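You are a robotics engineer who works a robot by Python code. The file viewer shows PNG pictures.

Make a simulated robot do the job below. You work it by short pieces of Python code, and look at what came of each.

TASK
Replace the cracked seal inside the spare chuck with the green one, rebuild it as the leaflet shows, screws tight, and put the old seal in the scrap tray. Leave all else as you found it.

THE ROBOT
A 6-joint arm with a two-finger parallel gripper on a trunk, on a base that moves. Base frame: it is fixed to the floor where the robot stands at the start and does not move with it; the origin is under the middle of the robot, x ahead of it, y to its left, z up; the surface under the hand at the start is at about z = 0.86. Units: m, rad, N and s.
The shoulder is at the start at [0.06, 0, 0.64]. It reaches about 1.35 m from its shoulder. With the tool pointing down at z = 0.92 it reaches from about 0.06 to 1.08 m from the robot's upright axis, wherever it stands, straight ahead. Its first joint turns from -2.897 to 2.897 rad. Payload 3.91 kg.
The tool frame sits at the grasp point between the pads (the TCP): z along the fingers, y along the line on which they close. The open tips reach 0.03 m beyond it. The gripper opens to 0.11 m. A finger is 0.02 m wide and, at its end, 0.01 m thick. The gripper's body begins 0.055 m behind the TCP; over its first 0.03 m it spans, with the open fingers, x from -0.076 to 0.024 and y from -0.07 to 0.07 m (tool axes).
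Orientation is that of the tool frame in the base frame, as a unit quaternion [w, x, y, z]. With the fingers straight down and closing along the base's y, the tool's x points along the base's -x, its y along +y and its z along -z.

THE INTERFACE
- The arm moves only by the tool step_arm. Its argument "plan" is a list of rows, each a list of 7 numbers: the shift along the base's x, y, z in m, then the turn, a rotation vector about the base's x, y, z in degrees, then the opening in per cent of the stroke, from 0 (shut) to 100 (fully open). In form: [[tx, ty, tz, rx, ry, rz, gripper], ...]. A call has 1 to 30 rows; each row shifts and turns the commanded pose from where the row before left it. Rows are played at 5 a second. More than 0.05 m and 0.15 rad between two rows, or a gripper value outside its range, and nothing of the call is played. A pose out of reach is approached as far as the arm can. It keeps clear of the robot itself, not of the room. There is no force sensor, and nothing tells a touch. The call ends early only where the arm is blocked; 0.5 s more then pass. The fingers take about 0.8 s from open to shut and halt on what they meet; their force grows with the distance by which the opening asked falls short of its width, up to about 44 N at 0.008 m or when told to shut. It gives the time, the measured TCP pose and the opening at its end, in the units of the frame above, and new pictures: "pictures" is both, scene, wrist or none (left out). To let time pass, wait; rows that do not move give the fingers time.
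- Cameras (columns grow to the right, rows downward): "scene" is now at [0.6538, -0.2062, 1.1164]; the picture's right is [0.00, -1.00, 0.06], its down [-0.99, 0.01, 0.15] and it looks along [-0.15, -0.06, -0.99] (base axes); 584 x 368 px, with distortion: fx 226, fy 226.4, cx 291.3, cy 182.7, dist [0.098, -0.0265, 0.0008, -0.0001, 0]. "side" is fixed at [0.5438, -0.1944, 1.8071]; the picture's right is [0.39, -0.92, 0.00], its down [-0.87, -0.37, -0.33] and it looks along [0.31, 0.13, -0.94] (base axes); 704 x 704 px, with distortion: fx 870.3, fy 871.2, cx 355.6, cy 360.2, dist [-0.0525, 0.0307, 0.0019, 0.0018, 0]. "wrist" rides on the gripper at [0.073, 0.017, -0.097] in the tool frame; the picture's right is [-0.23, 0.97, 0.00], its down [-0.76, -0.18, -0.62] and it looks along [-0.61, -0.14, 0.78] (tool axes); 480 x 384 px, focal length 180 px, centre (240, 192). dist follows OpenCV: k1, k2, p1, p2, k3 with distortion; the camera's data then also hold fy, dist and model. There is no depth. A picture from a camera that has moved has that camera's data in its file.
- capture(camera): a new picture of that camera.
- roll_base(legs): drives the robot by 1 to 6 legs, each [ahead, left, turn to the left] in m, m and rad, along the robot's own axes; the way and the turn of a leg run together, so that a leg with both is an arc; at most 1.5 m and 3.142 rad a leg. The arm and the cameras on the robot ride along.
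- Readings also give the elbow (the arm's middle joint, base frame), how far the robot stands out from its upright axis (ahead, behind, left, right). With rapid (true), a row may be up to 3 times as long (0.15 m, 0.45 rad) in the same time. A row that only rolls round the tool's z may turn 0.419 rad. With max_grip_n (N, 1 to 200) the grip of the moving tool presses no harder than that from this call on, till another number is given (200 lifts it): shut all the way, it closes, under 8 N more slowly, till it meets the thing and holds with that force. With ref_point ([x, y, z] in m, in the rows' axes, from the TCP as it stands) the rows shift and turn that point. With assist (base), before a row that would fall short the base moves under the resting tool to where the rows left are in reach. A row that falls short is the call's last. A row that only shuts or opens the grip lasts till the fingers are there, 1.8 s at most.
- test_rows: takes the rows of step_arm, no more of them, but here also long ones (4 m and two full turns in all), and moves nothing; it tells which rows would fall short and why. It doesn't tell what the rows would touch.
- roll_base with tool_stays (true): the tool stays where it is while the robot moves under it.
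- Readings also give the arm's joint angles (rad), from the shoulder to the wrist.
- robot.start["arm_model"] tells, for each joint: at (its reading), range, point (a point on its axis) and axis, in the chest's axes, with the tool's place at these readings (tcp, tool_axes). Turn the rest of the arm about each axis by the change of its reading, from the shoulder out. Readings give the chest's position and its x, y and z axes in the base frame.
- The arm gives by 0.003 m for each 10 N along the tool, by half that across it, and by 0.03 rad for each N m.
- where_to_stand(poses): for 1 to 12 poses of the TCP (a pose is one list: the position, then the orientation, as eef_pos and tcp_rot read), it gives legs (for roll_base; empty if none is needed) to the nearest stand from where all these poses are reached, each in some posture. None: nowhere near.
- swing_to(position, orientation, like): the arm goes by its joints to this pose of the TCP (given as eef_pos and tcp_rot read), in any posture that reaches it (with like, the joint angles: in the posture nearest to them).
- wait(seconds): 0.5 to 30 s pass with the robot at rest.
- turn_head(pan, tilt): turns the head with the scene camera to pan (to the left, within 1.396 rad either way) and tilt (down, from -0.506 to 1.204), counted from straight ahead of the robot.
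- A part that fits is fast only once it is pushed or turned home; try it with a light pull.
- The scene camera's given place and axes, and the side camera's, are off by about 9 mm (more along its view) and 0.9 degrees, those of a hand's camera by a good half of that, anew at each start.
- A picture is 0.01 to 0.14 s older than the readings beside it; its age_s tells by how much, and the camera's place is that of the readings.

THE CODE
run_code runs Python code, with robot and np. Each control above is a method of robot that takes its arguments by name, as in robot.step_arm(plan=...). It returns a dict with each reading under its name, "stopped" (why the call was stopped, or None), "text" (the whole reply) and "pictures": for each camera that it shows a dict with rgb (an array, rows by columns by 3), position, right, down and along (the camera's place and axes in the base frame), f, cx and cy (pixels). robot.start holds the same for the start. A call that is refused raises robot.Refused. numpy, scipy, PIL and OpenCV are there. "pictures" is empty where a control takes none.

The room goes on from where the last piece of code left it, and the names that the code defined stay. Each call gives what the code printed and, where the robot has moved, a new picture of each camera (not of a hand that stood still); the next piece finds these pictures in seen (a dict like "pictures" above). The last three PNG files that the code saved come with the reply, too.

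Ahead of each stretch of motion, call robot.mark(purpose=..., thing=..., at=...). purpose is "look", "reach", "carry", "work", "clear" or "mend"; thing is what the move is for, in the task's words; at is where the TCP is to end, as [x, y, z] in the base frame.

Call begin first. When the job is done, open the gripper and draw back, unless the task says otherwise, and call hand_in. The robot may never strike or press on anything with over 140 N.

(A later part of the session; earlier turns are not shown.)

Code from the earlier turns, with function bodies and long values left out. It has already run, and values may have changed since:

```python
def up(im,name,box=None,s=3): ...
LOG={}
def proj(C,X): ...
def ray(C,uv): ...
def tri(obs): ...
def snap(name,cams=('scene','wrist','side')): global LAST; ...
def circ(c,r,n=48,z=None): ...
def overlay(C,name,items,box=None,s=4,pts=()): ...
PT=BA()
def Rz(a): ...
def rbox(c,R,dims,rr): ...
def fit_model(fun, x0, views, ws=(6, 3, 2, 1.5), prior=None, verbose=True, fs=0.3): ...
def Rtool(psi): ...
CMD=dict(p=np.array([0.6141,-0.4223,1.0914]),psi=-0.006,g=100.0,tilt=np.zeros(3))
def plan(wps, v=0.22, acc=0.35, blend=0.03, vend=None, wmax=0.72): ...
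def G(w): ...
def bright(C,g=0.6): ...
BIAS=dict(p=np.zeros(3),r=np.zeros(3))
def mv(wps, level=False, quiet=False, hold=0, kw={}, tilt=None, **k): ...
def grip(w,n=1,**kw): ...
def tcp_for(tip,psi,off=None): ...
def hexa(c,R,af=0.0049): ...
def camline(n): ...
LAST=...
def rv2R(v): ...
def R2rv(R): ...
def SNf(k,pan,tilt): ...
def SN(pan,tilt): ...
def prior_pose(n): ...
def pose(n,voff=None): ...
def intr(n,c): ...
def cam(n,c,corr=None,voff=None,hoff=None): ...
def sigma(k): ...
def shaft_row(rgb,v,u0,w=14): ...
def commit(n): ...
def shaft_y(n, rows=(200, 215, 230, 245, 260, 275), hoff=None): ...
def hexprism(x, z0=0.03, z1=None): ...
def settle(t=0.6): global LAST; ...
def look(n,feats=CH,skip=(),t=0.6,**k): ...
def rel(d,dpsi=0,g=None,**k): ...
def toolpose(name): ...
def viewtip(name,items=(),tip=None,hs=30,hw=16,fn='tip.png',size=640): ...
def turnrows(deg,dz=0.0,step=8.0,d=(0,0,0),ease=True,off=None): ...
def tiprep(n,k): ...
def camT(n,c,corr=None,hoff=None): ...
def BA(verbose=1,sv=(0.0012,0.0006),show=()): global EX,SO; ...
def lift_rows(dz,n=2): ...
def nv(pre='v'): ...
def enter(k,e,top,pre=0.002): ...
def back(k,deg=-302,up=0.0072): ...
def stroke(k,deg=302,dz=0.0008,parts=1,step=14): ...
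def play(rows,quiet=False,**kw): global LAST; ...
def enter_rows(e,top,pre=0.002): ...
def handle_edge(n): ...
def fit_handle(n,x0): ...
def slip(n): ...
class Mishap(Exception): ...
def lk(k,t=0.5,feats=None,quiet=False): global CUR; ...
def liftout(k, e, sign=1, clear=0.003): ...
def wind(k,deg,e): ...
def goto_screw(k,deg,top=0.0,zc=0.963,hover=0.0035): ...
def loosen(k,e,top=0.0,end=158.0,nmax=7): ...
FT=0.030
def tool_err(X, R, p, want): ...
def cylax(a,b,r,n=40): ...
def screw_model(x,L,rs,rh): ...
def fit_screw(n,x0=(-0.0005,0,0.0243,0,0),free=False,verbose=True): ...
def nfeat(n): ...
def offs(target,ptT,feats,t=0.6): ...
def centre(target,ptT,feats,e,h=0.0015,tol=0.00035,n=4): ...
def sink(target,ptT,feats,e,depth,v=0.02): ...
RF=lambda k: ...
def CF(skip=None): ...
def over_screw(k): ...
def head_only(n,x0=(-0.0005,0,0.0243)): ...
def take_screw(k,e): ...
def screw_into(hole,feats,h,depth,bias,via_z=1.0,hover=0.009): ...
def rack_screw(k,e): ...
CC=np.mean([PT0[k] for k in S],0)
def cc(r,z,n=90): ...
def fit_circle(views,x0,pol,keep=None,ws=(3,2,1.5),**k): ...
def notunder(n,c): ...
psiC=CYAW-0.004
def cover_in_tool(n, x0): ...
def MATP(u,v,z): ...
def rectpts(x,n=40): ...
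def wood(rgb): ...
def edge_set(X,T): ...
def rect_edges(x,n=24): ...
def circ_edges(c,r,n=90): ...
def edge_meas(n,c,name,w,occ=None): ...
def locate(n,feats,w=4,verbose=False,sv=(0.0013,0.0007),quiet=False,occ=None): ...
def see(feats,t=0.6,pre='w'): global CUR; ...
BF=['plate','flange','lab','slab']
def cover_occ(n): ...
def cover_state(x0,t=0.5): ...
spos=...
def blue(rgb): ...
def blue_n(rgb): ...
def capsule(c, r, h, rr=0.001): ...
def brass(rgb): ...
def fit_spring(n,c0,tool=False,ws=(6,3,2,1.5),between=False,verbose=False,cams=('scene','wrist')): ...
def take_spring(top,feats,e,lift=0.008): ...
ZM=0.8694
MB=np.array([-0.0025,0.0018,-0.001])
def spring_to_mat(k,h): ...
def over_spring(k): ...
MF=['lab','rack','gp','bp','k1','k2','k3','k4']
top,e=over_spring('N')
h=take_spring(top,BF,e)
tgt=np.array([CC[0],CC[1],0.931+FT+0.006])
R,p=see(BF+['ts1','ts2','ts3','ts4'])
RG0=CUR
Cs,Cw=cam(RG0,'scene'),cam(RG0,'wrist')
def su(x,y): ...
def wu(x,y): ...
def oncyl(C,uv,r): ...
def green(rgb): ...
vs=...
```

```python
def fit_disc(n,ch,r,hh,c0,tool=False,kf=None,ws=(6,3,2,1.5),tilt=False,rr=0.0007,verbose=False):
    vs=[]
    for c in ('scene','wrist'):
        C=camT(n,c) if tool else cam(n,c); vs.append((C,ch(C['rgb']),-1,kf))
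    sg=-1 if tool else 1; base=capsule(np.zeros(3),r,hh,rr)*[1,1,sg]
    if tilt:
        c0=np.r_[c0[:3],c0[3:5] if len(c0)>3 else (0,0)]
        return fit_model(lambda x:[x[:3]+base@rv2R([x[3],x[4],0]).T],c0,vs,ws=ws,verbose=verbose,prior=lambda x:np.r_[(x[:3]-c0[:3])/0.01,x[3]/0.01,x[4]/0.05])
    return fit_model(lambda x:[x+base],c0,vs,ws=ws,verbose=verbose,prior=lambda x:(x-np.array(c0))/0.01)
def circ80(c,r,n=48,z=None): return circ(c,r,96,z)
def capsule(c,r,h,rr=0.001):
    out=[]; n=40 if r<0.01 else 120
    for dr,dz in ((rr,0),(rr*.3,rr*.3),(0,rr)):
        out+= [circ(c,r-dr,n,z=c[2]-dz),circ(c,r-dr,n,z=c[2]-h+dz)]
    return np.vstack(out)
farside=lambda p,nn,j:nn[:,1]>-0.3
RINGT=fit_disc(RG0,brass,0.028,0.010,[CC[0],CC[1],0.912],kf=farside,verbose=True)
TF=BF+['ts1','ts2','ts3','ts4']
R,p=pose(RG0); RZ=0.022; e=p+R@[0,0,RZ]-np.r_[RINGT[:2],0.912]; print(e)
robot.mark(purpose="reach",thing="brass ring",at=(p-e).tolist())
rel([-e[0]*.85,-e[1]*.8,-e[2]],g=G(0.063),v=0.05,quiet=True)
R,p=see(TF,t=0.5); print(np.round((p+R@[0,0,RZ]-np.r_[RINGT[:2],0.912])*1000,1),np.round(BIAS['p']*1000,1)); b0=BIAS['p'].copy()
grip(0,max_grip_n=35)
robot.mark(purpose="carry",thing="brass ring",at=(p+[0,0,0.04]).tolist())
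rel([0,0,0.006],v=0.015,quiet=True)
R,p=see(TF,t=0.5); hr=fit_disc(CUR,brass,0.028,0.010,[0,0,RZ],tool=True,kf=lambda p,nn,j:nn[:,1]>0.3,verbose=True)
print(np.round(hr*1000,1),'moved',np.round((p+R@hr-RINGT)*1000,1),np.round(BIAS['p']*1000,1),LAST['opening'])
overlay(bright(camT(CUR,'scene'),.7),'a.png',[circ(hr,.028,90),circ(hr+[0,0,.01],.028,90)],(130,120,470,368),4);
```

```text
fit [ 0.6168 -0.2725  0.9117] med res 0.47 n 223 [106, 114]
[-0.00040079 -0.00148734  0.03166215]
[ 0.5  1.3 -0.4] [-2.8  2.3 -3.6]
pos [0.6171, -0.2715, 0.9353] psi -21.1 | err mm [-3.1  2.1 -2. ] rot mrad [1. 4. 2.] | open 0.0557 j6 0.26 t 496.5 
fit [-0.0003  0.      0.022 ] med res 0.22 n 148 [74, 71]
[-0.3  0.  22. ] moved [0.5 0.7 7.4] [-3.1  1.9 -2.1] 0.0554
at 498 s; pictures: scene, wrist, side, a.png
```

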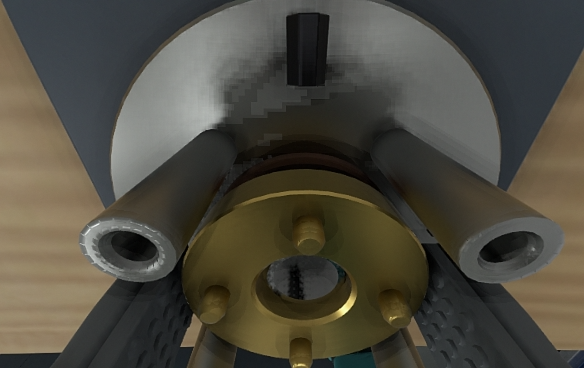

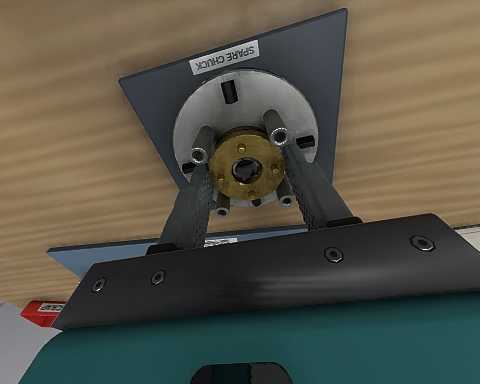

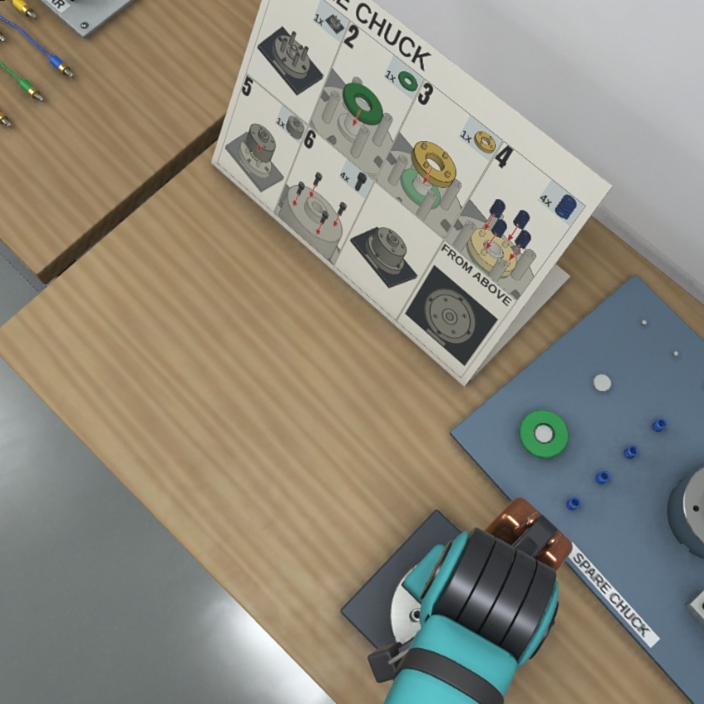

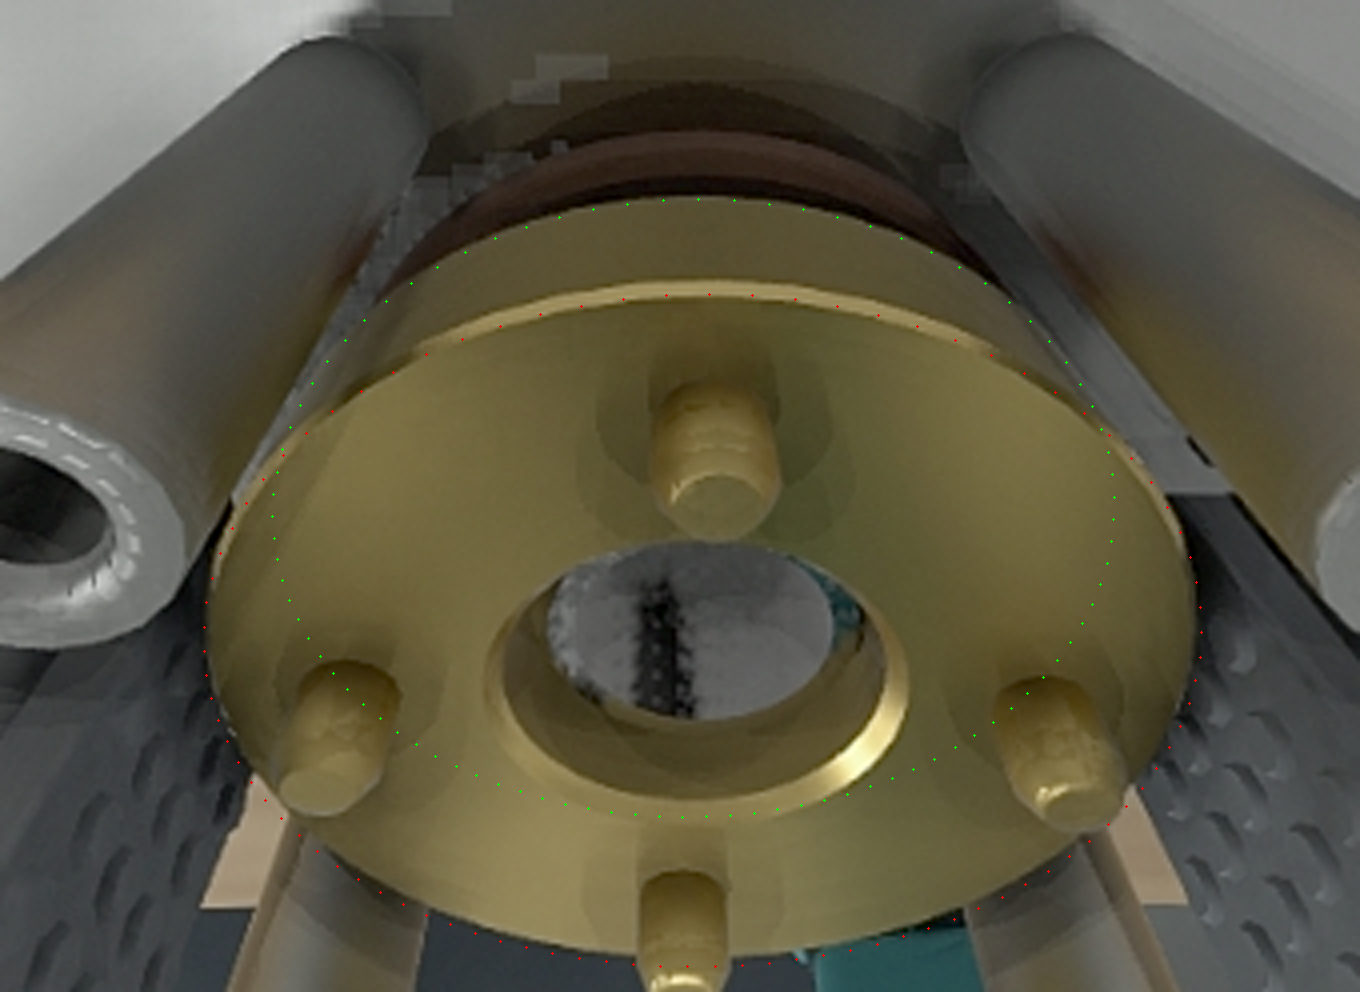

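```python
hr=np.array([-0.0005,0.0,0.0221]); botT=hr+[0,0,0.010]
tgt=np.r_[PT['bp'][:2],ZM]-Rtool(psiC)@botT
robot.mark(purpose="carry",thing="brass ring to its peg",at=tgt.tolist())
rel([-0.0003,-0.0005,0.026],v=0.04,quiet=True)
print(LAST['opening'])
if LAST['opening']<0.05: raise Mishap('ring lost')
p=CMD['p']+BIAS['p']; BIAS['p']=MB.copy()
mv([([p[0],p[1],0.99],),([tgt[0],tgt[1],0.975],),(tgt+[0,0,0.010],)],blend=[0.012,0.04],quiet=True,v=0.2)
R,p=see(['lab','gp','k1','k2','k3','k4','bp']); h2=fit_disc(CUR,brass,0.028,0.010,hr,tool=True,verbose=True); e=p+R@(h2+[0,0,.01])-np.r_[PT['bp'][:2],ZM]; print(np.round(h2*1000,1),np.round(e*1000,1),nfeat(CUR),np.round(BIAS['p']*1000,1),LAST['opening'])
viewtip(CUR,[p+circ(h2,.028,90)@R.T,p+circ(h2+[0,0,.01],.0115,40)@R.T,circ(PT['bp'],.01,40)],tip=np.array([0,0,0.028]),hs=130,hw=50)
```

```text
0.0554
fit [-0.001   0.0001  0.022 ] med res 0.43 n 345 [165, 177]
[-1.   0.1 22. ] [ 0.9  0.8 10. ] [0, 3] [-2.   2.7 -1. ] 0.0554
at 503 s; pictures: scene, wrist, side, tip.png
```

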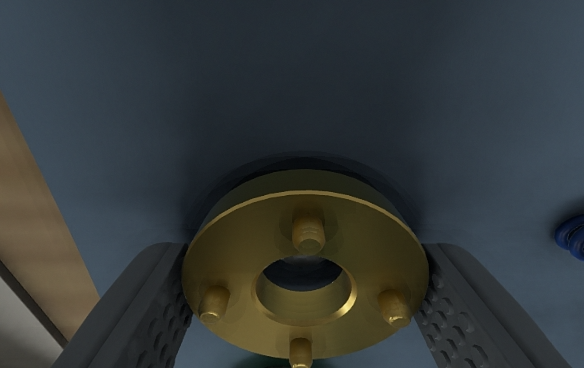

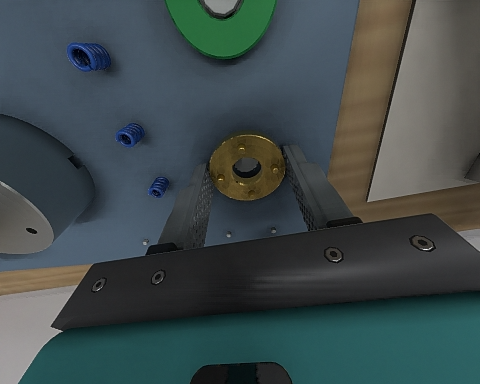

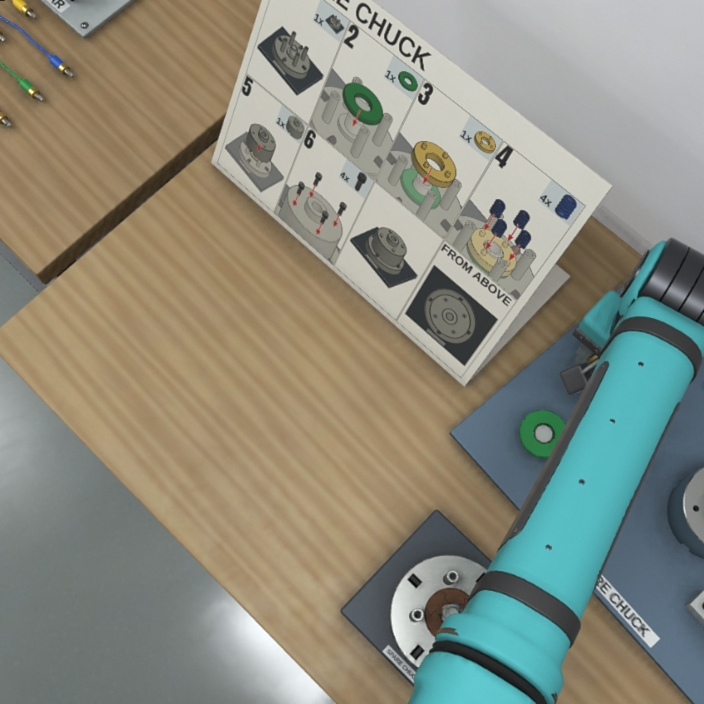

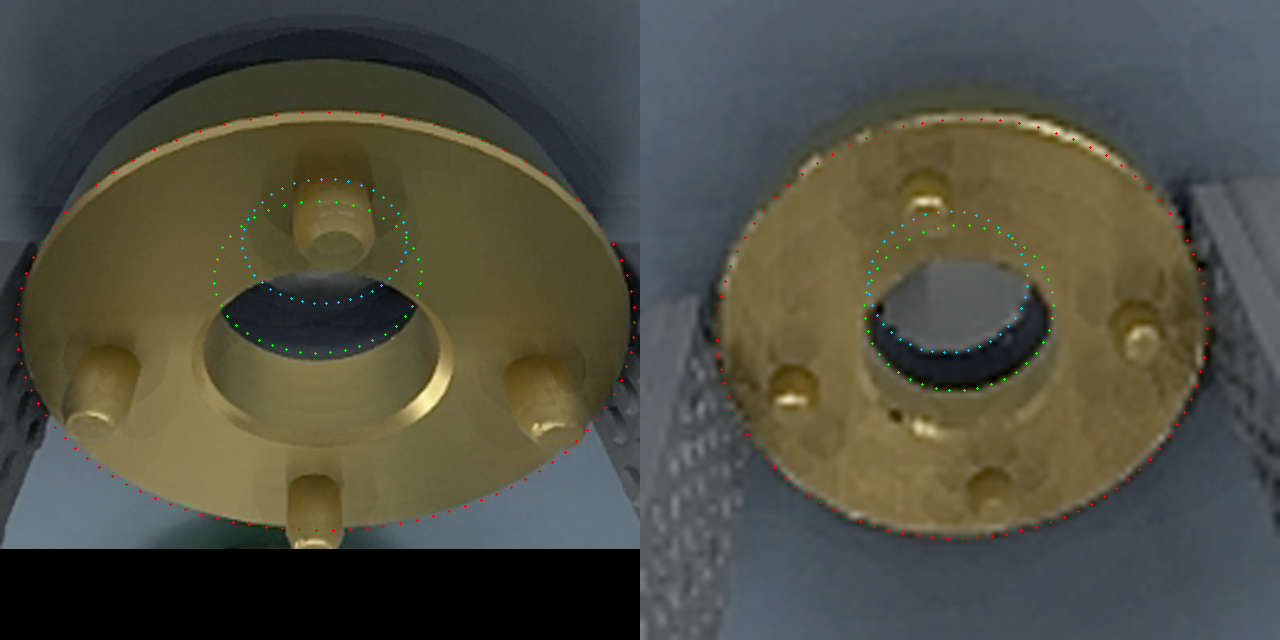

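```python
rel([-e[0]*.8,-e[1]*.7,-e[2]-0.0005],v=0.025,quiet=True)
R,p=see(['gp','k1','k2','k3','k4'],t=0.5); RINGM=p+R@h2; print(np.round(RINGM*1000,1),np.round(BIAS['p']*1000,1),nfeat(CUR))
if RINGM[2]>0.8812: raise Mishap('ring high')
robot.mark(purpose="clear",thing="brass ring on its peg",at=(p+[0,0,0.04]).tolist())
grip(0.066,quiet=True)
BIAS['p']=np.array([-0.003,0.002,-0.0025]); tgt=np.array([CC[0],CC[1],0.931+FT+0.002])
robot.mark(purpose="reach",thing="old seal",at=tgt.tolist())
mv([([p[0],p[1],0.975],None,G(0.066)),(tgt+[0,0,0.024],psiC,G(0.064)),(tgt,)],blend=[0.035,0.02],quiet=True)
R,p=see(TF); print(CUR,p,np.round(BIAS['p']*1000,1),nfeat(CUR)); SL0=CUR
overlay(bright(cam(CUR,'scene'),.7),'a.png',[cc(.027,.902),cc(.027,.896)],(170,80,430,320),5)
overlay(bright(cam(CUR,'wrist'),.7),'b.png',[cc(.027,.902),cc(.027,.896)],(195,90,295,190),9);
```

```text
[ 923.9 -340.6  879.8] [-1.6  2.3 -0.2] [0, 2]
w127 [ 0.61813486 -0.2729611   0.96392419] [-2.2  1.7 -1.5] [3, 8]
at 509 s; pictures: scene, wrist, side, a.png, b.png
```

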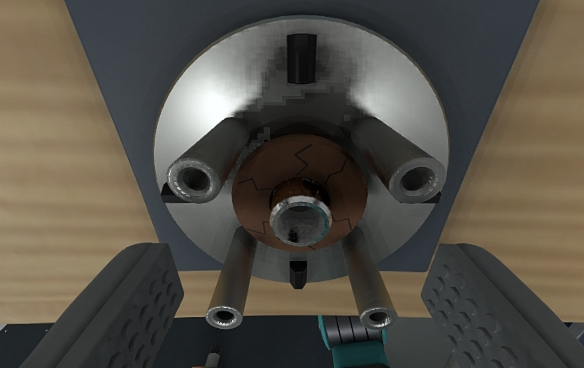

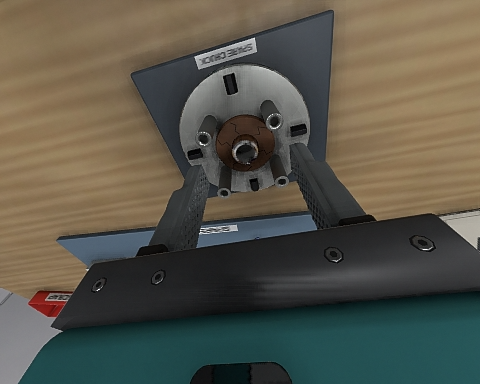

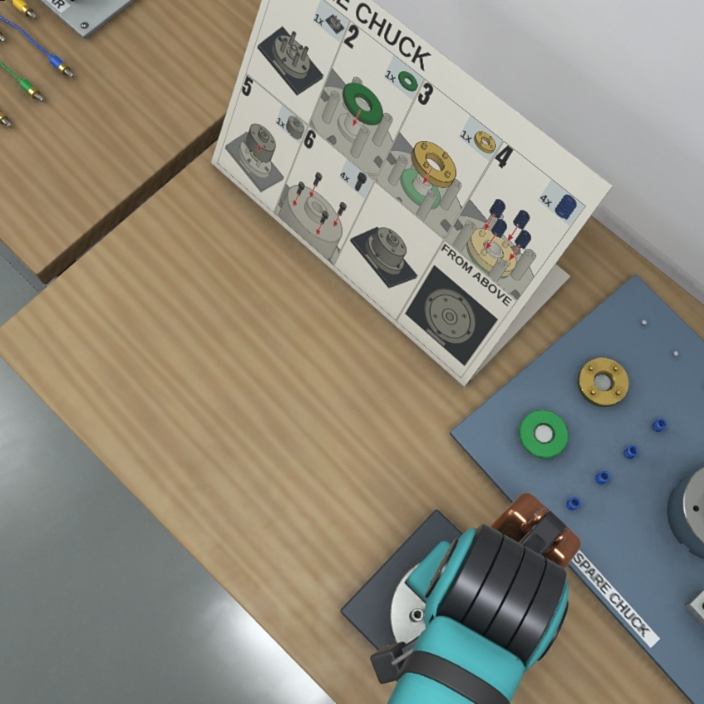

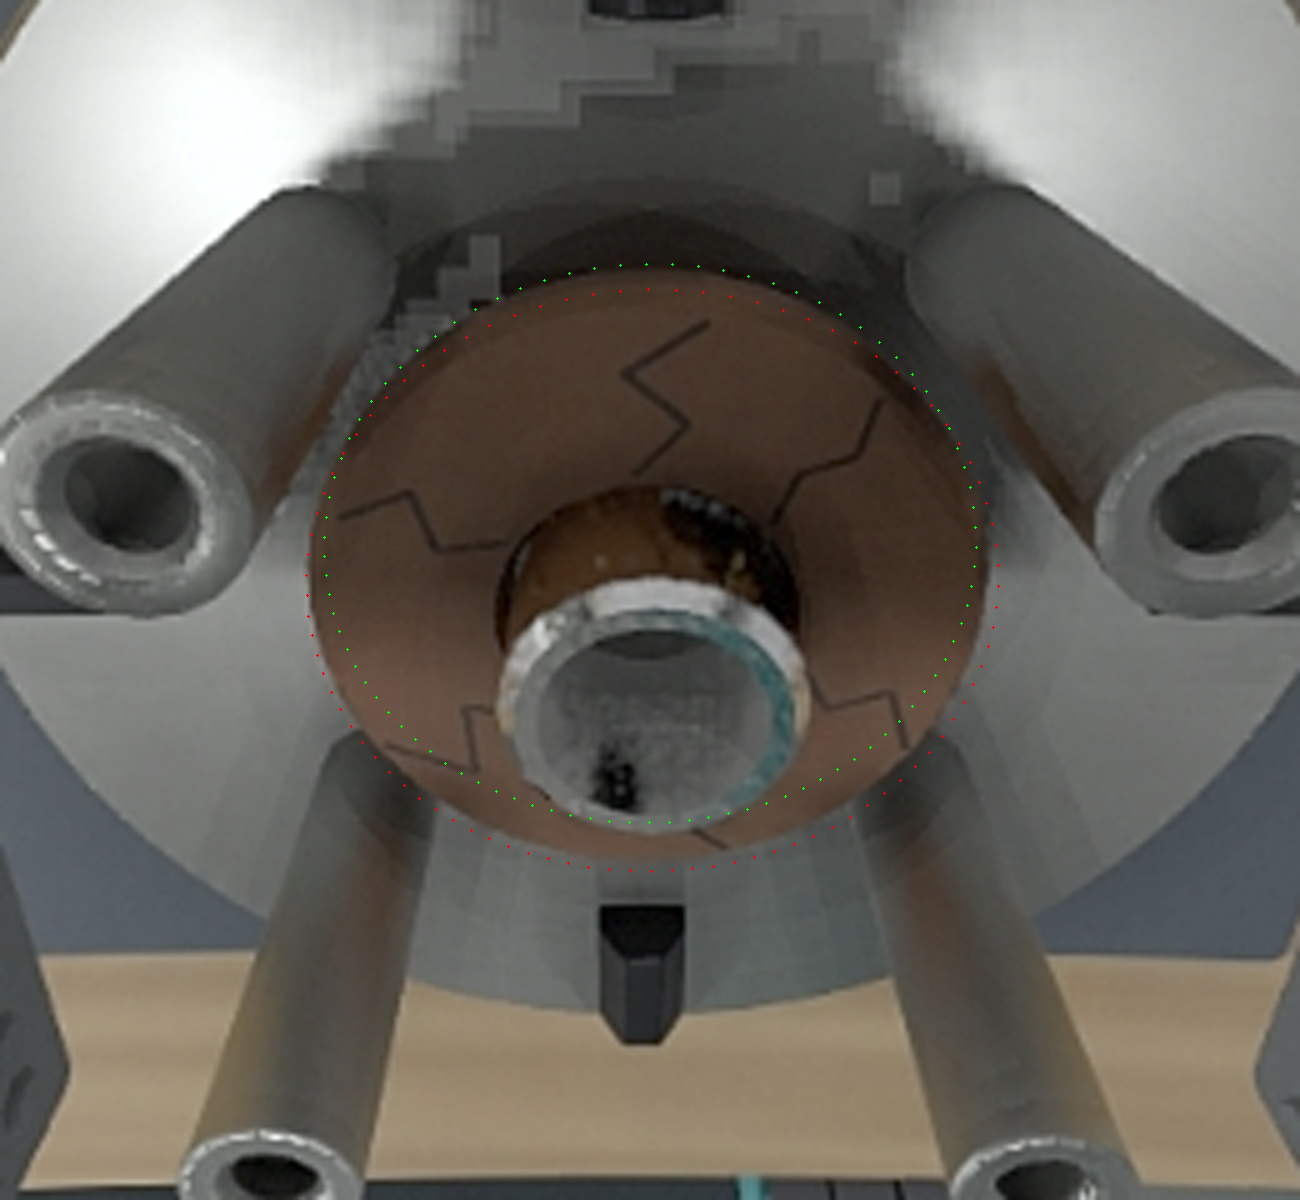

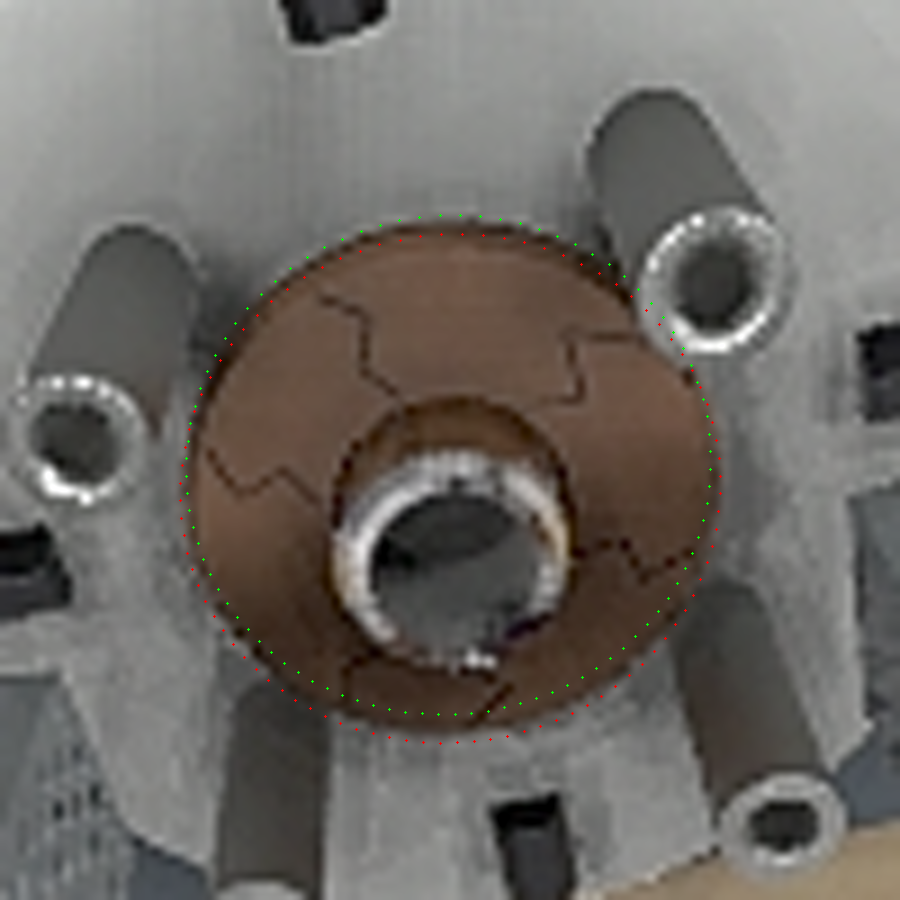

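```python
def red(rgb): a=rgb.astype(float); return (a[...,0]-(a[...,1]+a[...,2])/2)/(a.sum(-1)/3+25)*60
vs=[(C,red(C['rgb']),-1,None) for C in [cam('k0','wrist'),cam('k4','wrist'),cam('b2','wrist'),cam('h3','scene'),cam('h1','scene'),cam('b2','scene')]]
xt=fit_model(lambda x:[rbox(x[:3],Rz(x[3]),x[4:7],0.005)],[0.735,-0.865,0.877,np.radians(-22),0.095,0.14,0.03],vs,ws=(12,8,4,2),prior=lambda x:np.array([(x[2]-x[6]/2-0.862)/0.001]))
print('tray',xt.round(4),np.degrees(xt[3]))
def brown(rgb): a=rgb.astype(float); return (a[...,0]-(a[...,1]+a[...,2])/2)/(a.sum(-1)/3+25)*120
R,p=pose(SL0); SLZ=0.0238; SEALT=np.array([CC[0],CC[1],0.902]); e=p+R@[0,0,SLZ]-SEALT; print(e)
robot.mark(purpose="reach",thing="old seal",at=(p-e).tolist())
rel([-e[0]*.85,-e[1]*.8,-e[2]],g=G(0.061),v=0.05,quiet=True)
R,p=see(TF,t=0.5); print(np.round((p+R@[0,0,SLZ]-SEALT)*1000,1),np.round(BIAS['p']*1000,1))
grip(0,max_grip_n=25)
robot.mark(purpose="carry",thing="old seal",at=(p+[0,0,0.04]).tolist())
rel([0,0,0.007],v=0.015,quiet=True)
R,p=see(TF,t=0.5); hs=fit_disc(CUR,brown,0.027,0.006,[0,0,SLZ],tool=True,rr=0.0015,verbose=True)
print(np.round(hs*1000,1),'moved',np.round((p+R@hs-SEALT)*1000,1),np.round(BIAS['p']*1000,1),LAST['opening'])
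overlay(cam('k0','wrist'),'a.png',[rbox(xt[:3],Rz(xt[3]),xt[4:7],0.005)],(0,110,160,210),6);
```

```text
fit [ 0.7406 -0.8822  0.8748 -0.7128  0.0588  0.129   0.0306] med res 0.21 n 845 [126, 125, 160, 163, 159, 111]
tray [ 0.7406 -0.8822  0.8748 -0.7128  0.0588  0.129   0.0306] -40.84013057434897
[ 0.00083319 -0.00024736  0.03812437]
[-0.6  0.2 -1.1] [-2.8  1.9 -2.7]
pos [0.6183, -0.2729, 0.9259] psi -21.0 | err mm [-1.3  1.5 -1.5] rot mrad [1. 6. 4.] | open 0.0531 j6 0.26 t 511.9 
fit [0.0001 0.0001 0.0226] med res 0.39 n 352 [175, 174]
[ 0.1  0.1 22.6] moved [-0.4  0.3  7.2] [-2.5  2.  -2.6] 0.0531
at 513 s; pictures: scene, wrist, side, a.png
```

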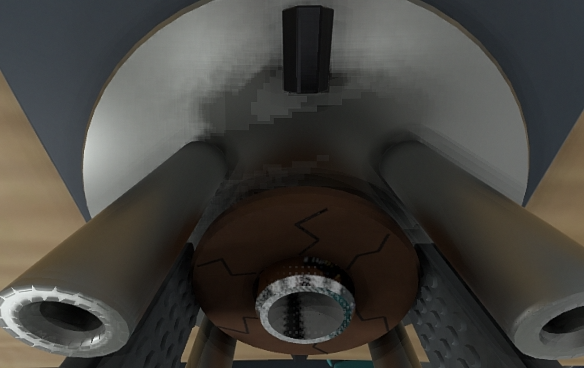

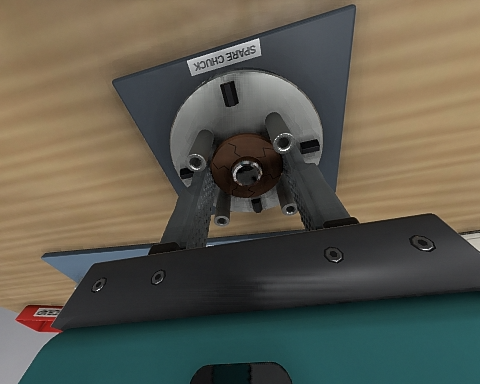

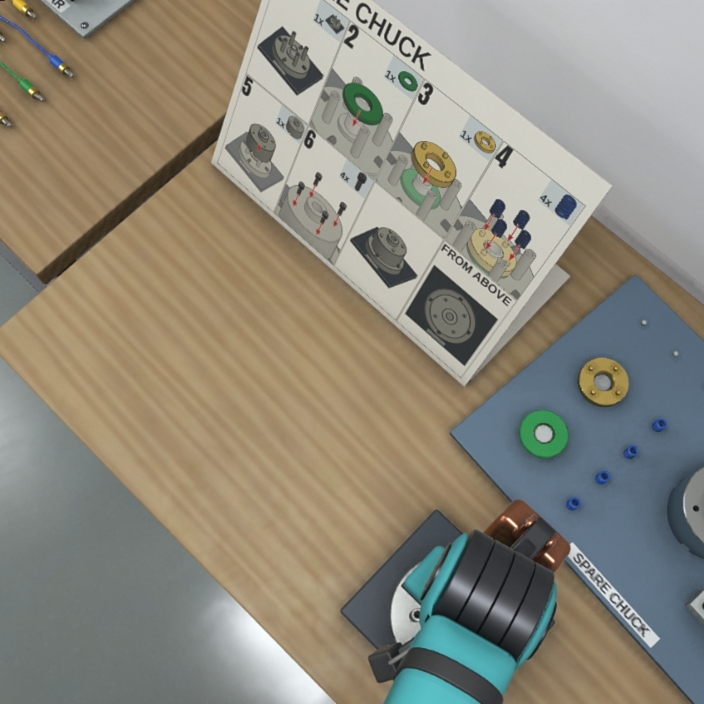

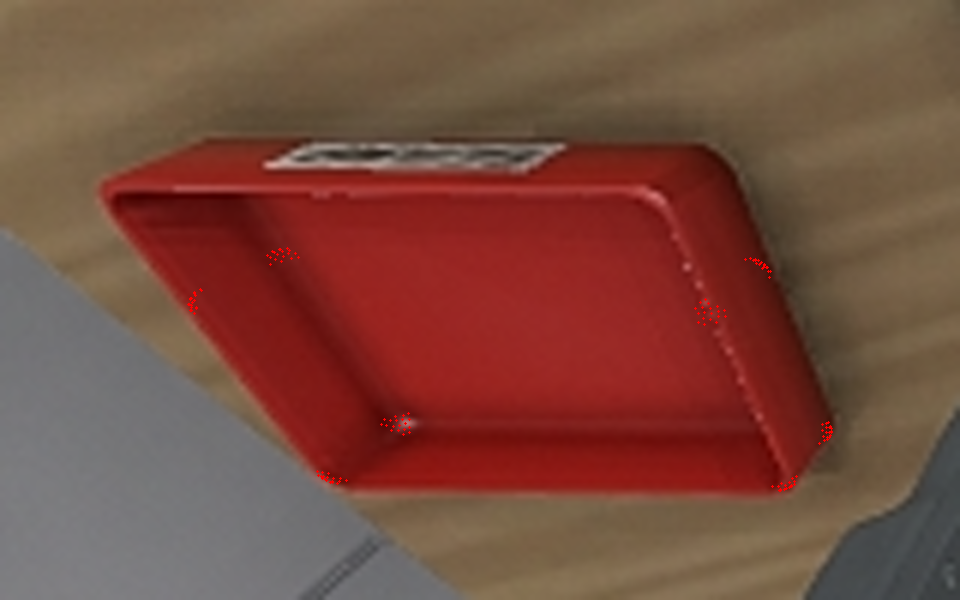

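```python
import inspect
snap('t0')
from PIL import Image
Image.fromarray(cam('t0','side')['rgb']).resize((1408,1408),Image.LANCZOS).save('a.png')
Image.fromarray(cam('t0','scene')['rgb']).resize((1168,736),Image.LANCZOS).save('b.png')
Image.fromarray(cam('t0','wrist')['rgb']).resize((960,768),Image.LANCZOS).save('c.png')
```

```text
at 513 s; pictures: a.png, b.png, c.png
```

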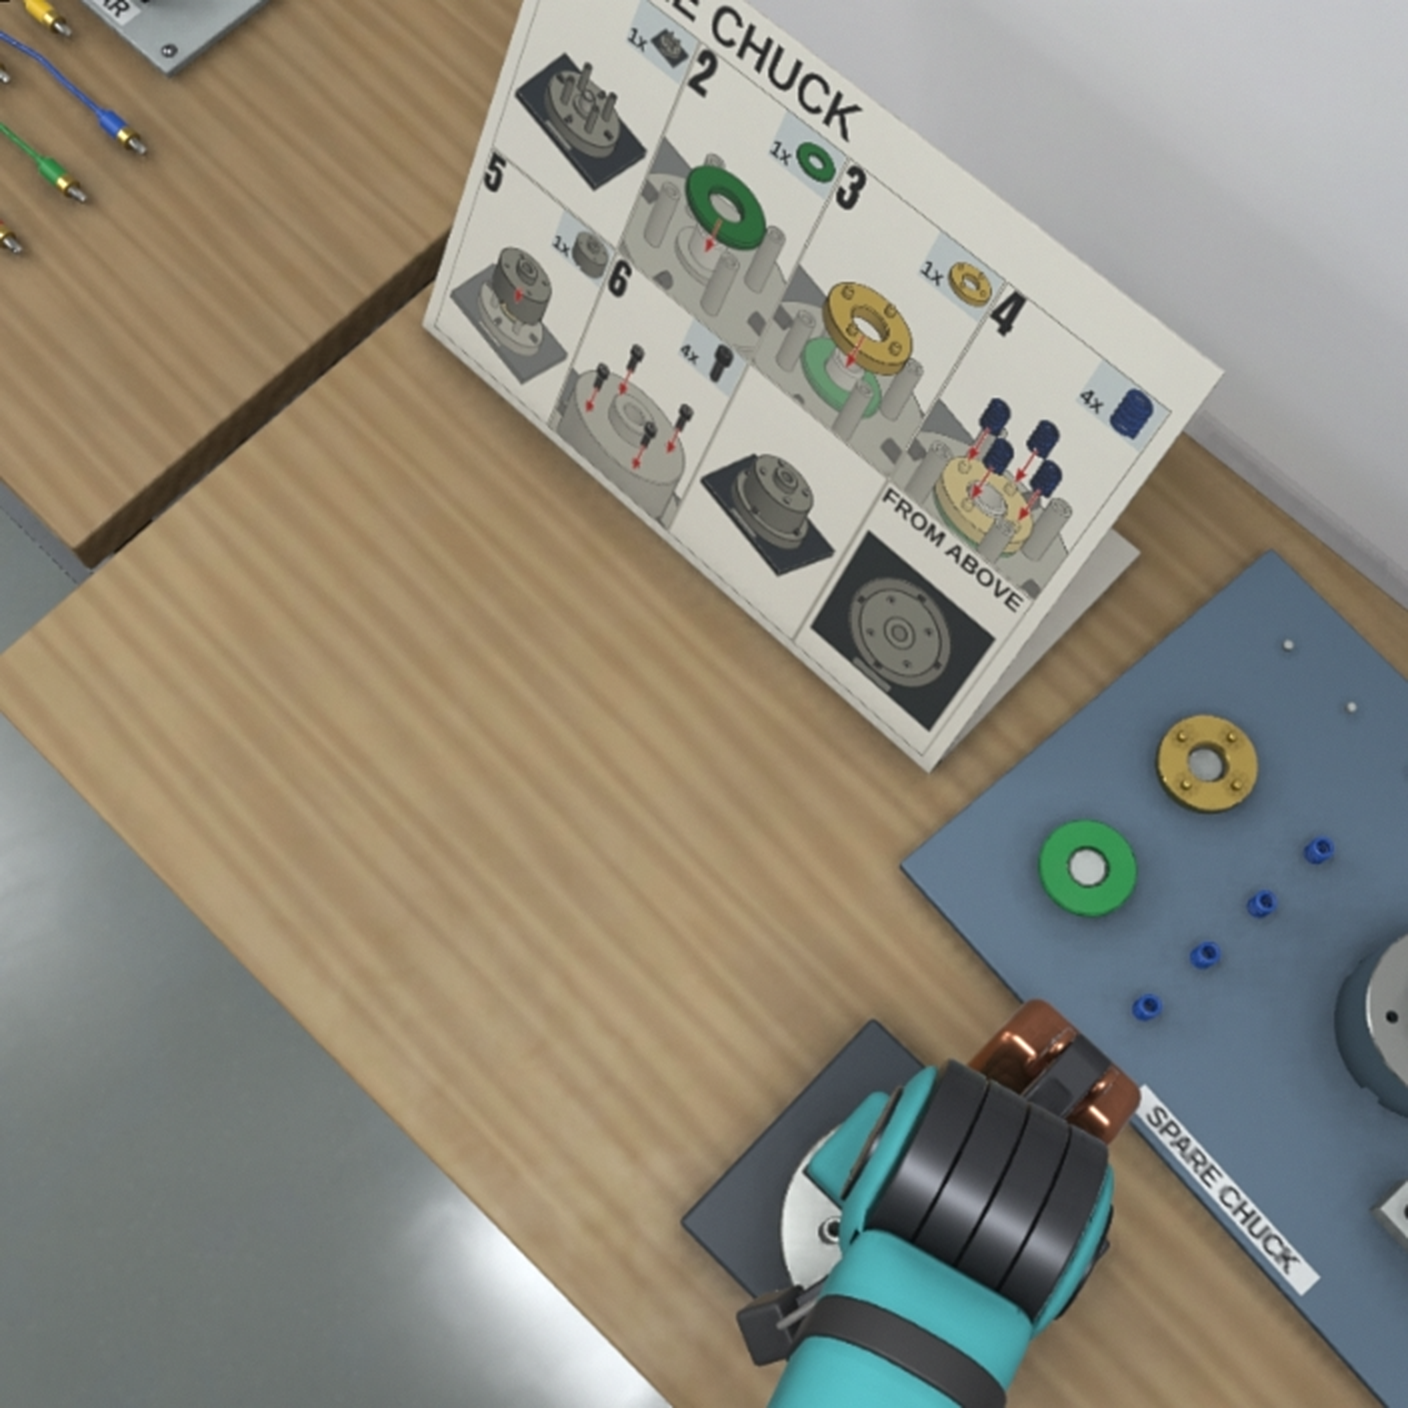

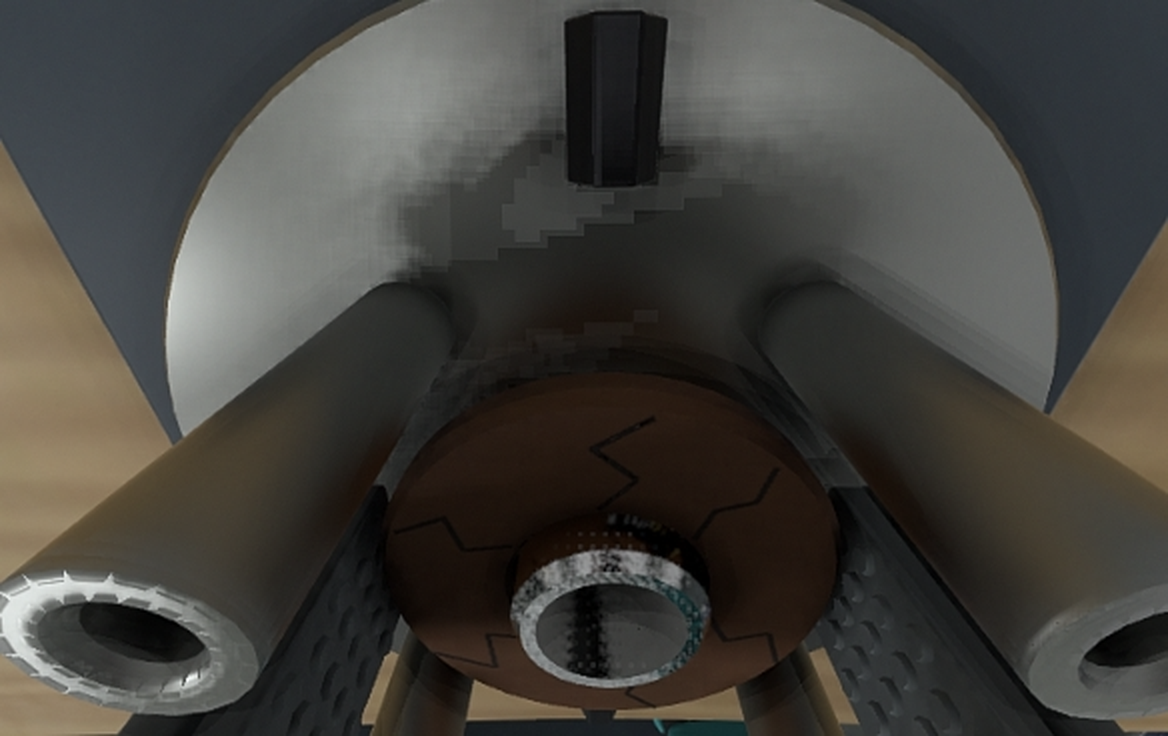

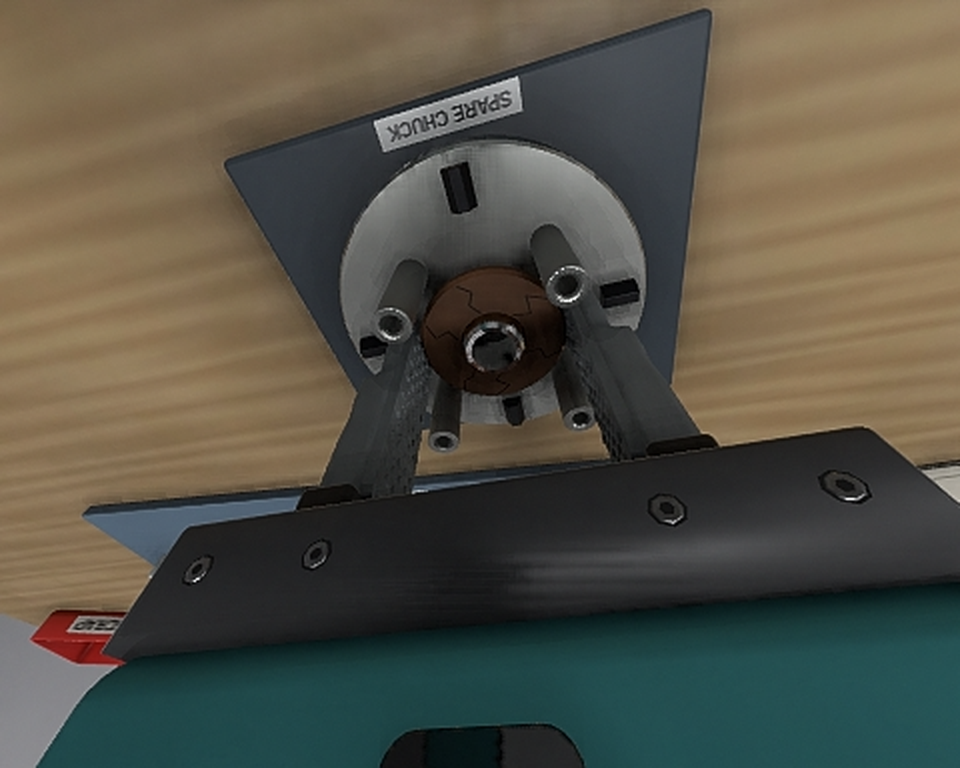

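```python
sc=[]
for n in LOG:
    for c in ('scene','wrist'):
        if c in LOG[n]['pics']:
            im=LOG[n]['pics'][c]['rgb'].astype(int)
            a=((im[...,0]>1.9*im[...,1])&(im[...,0]>1.9*im[...,2])&(im[...,0]>90)).sum()
            if a>500: sc.append((a,n,c,np.round(LOG[n]['pos'],3)))
for s in sorted(sc,key=lambda s:-s[0])[:14]: print(s)
```

```text
(np.int64(6625), 'k1', 'wrist', array([ 0.828, -0.643,  0.979]))
(np.int64(6548), 'k3', 'wrist', array([ 0.83, -0.64,  0.98]))
(np.int64(6521), 'k2', 'wrist', array([ 0.831, -0.64 ,  0.981]))
(np.int64(6496), 'k8', 'wrist', array([ 0.831, -0.641,  0.985]))
(np.int64(5623), 'k7', 'wrist', array([ 0.83 , -0.641,  1.018]))
(np.int64(5413), 'k6', 'wrist', array([ 0.832, -0.642,  1.027]))
(np.int64(5230), 'k4', 'wrist', array([ 0.83 , -0.64 ,  1.036]))
(np.int64(5214), 'k0', 'wrist', array([ 0.832, -0.638,  1.032]))
(np.int64(5016), 'k5', 'wrist', array([ 0.832, -0.639,  1.038]))
(np.int64(4636), 'w85', 'wrist', array([ 0.694, -0.593,  0.942]))
(np.int64(4550), 'b2', 'scene', array([ 0.614, -0.422,  1.091]))
(np.int64(4484), 'w86', 'wrist', array([ 0.692, -0.594,  0.933]))
(np.int64(4468), 'w87', 'wrist', array([ 0.692, -0.594,  0.933]))
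(np.int64(4378), 'w88', 'wrist', array([ 0.691, -0.594,  0.929]))
at 513 s; pictures: none, as the robot has not moved
```

```python
def Rz(a): return rv2R([0,0,a])
def tray(x): return [rbox(x[:3],Rz(x[3]),x[4:7],0.0008)]
vs=[]
for n,c in [('k1','wrist'),('k5','wrist'),('w85','wrist'),('b2','scene')]:
    C=cam(n,c); vs.append((C,red(C['rgb']),-1,None))
x0=np.array([0.725,-0.869,0.875,-0.7128,0.10,0.129,0.03])
xt2=fit_model(tray,x0,vs,ws=(10,6,3,2),prior=lambda x:(x-x0)/np.array([.02,.02,.003,.1,.02,.02,.003]))
def boxedges(x):
    R=Rz(x[3]); P=[]
    for sz in (-1,1):
        cs=[x[:3]+R@(np.array([a,b,sz])*x[4:7]/2) for a,b in ((1,1),(1,-1),(-1,-1),(-1,1),(1,1))]
        for i in range(4): P+=list(np.linspace(cs[i],cs[i+1],25))
    return np.array(P)
ims=[]
for C,_,_,_ in vs:
    u=proj(C,xt2[:3]); im=overlay(C,None,[boxedges(xt2)],(u[0]-80,u[1]-80,u[0]+80,u[1]+80),4); o=np.zeros((640,640,3),np.uint8); o[:im.shape[0],:im.shape[1]]=im[:640,:640]; ims.append(o)
Image.fromarray(np.vstack([np.hstack(ims[:2]),np.hstack(ims[2:])])).save('a.png')
```

```text
fit [ 0.7303 -0.873   0.8749 -0.7474  0.0836  0.1243  0.03  ] med res 0.33 n 553 [125, 168, 122, 131]
at 513 s; pictures: a.png
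```

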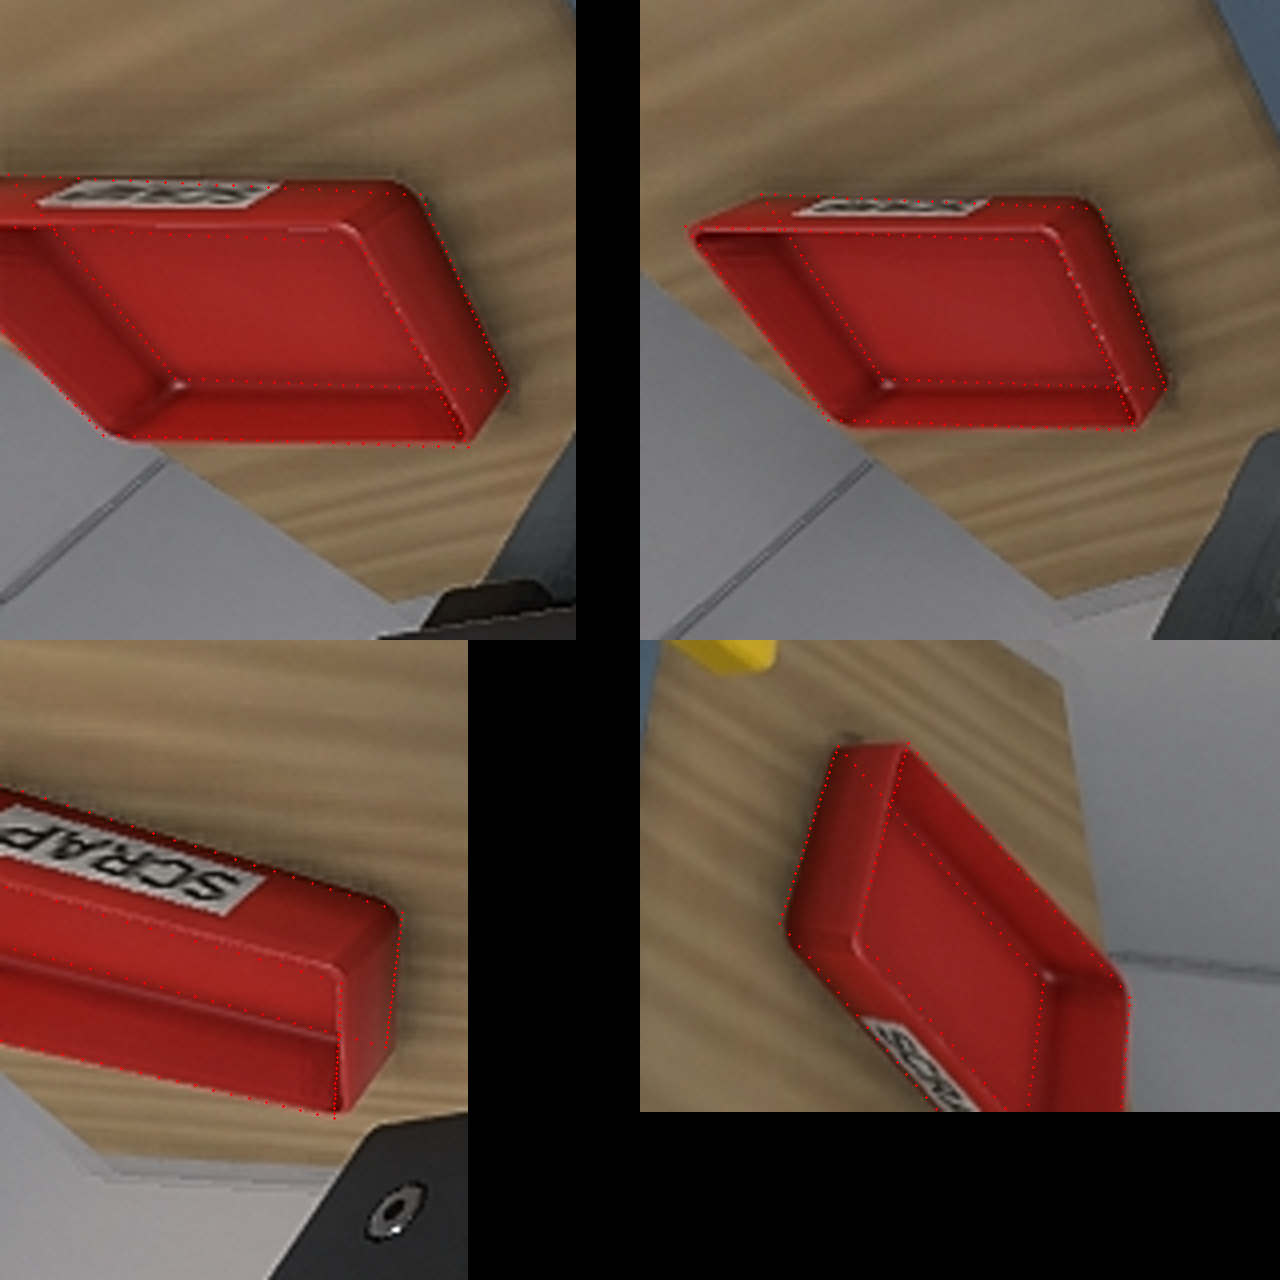

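```python
TRC=np.array([0.7296,-0.8724]); psiT=np.radians(-41.5)
p=CMD['p']+BIAS['p']
wps=[([p[0],p[1],0.99],),([TRC[0],TRC[1],0.985],psiT),([TRC[0],TRC[1],0.935],)]
rows=plan([(np.array(w[0])-BIAS['p'],w[1] if len(w)>1 else None,None) for w in wps],blend=[0.018,0.04])
print(len(rows)); t=robot.test_rows(plan=np.round(rows,4).tolist()[:30]); print(t['text'][:400])
```

```text
20
every row is in reach
at 513 s; pictures: scene, wrist, side
```

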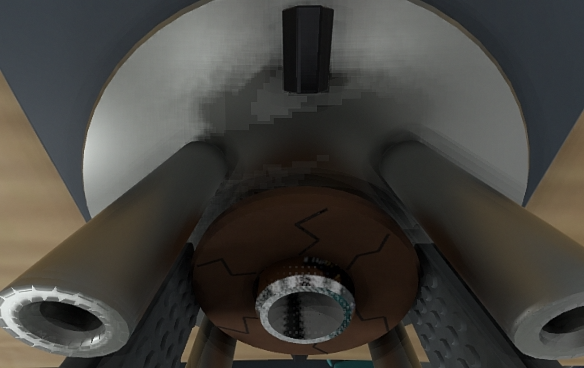

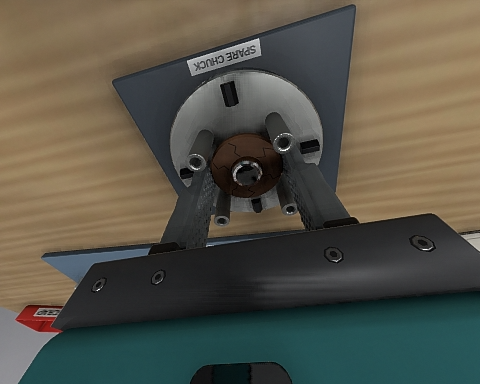

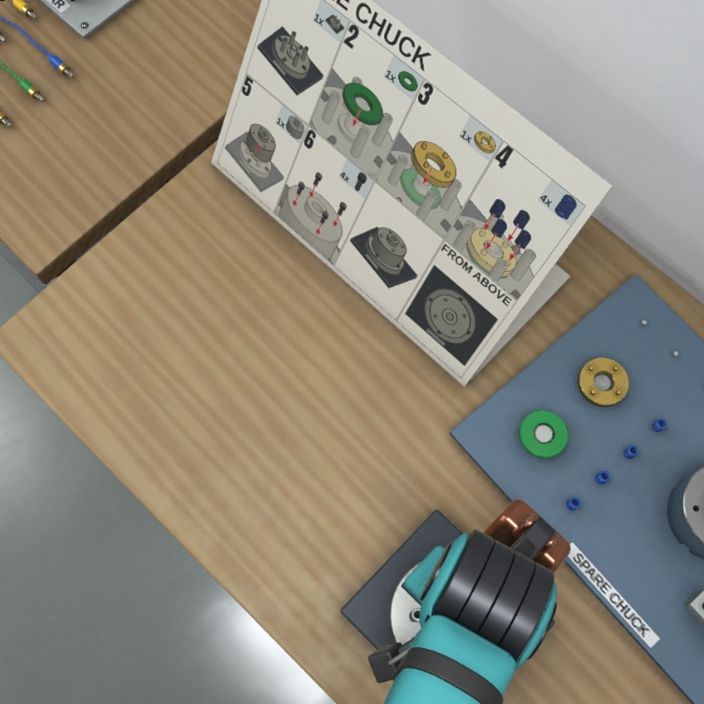

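```python
robot.mark(purpose="carry",thing="old seal to the scrap tray",at=[TRC[0],TRC[1],0.896])
rel([0,0,0.036],v=0.05,quiet=True); print(LAST['opening'])
if LAST['opening']<0.05: raise Mishap('seal lost')
p=CMD['p']+BIAS['p']
mv([([p[0],p[1],0.995],),([TRC[0],TRC[1],0.99],psiT),([TRC[0],TRC[1],0.932],)],blend=[0.02,0.04])
settle(0.5); snap('t1')
vs=[]
ims=[]
for c in ('scene','wrist'):
    C=cam('t1',c); R,p=pose('t1')
    ims.append(overlay(C,c+'.png',[boxedges(xt2),p+(hs+cc(0.027,0)-cc(0,0))@R.T],None,2))
print(pose('t1')[1])
```

```text
0.0531
pos [0.7318, -0.8732, 0.9347] psi -41.1 | err mm [-0.3  1.1  0.1] rot mrad [0. 6. 7.] | open 0.0531 j6 -0.10 t 519.7 
[ 0.73069363 -0.87351155  0.93407073]
at 520 s; pictures: scene, wrist, side, scene.png, wrist.png
```

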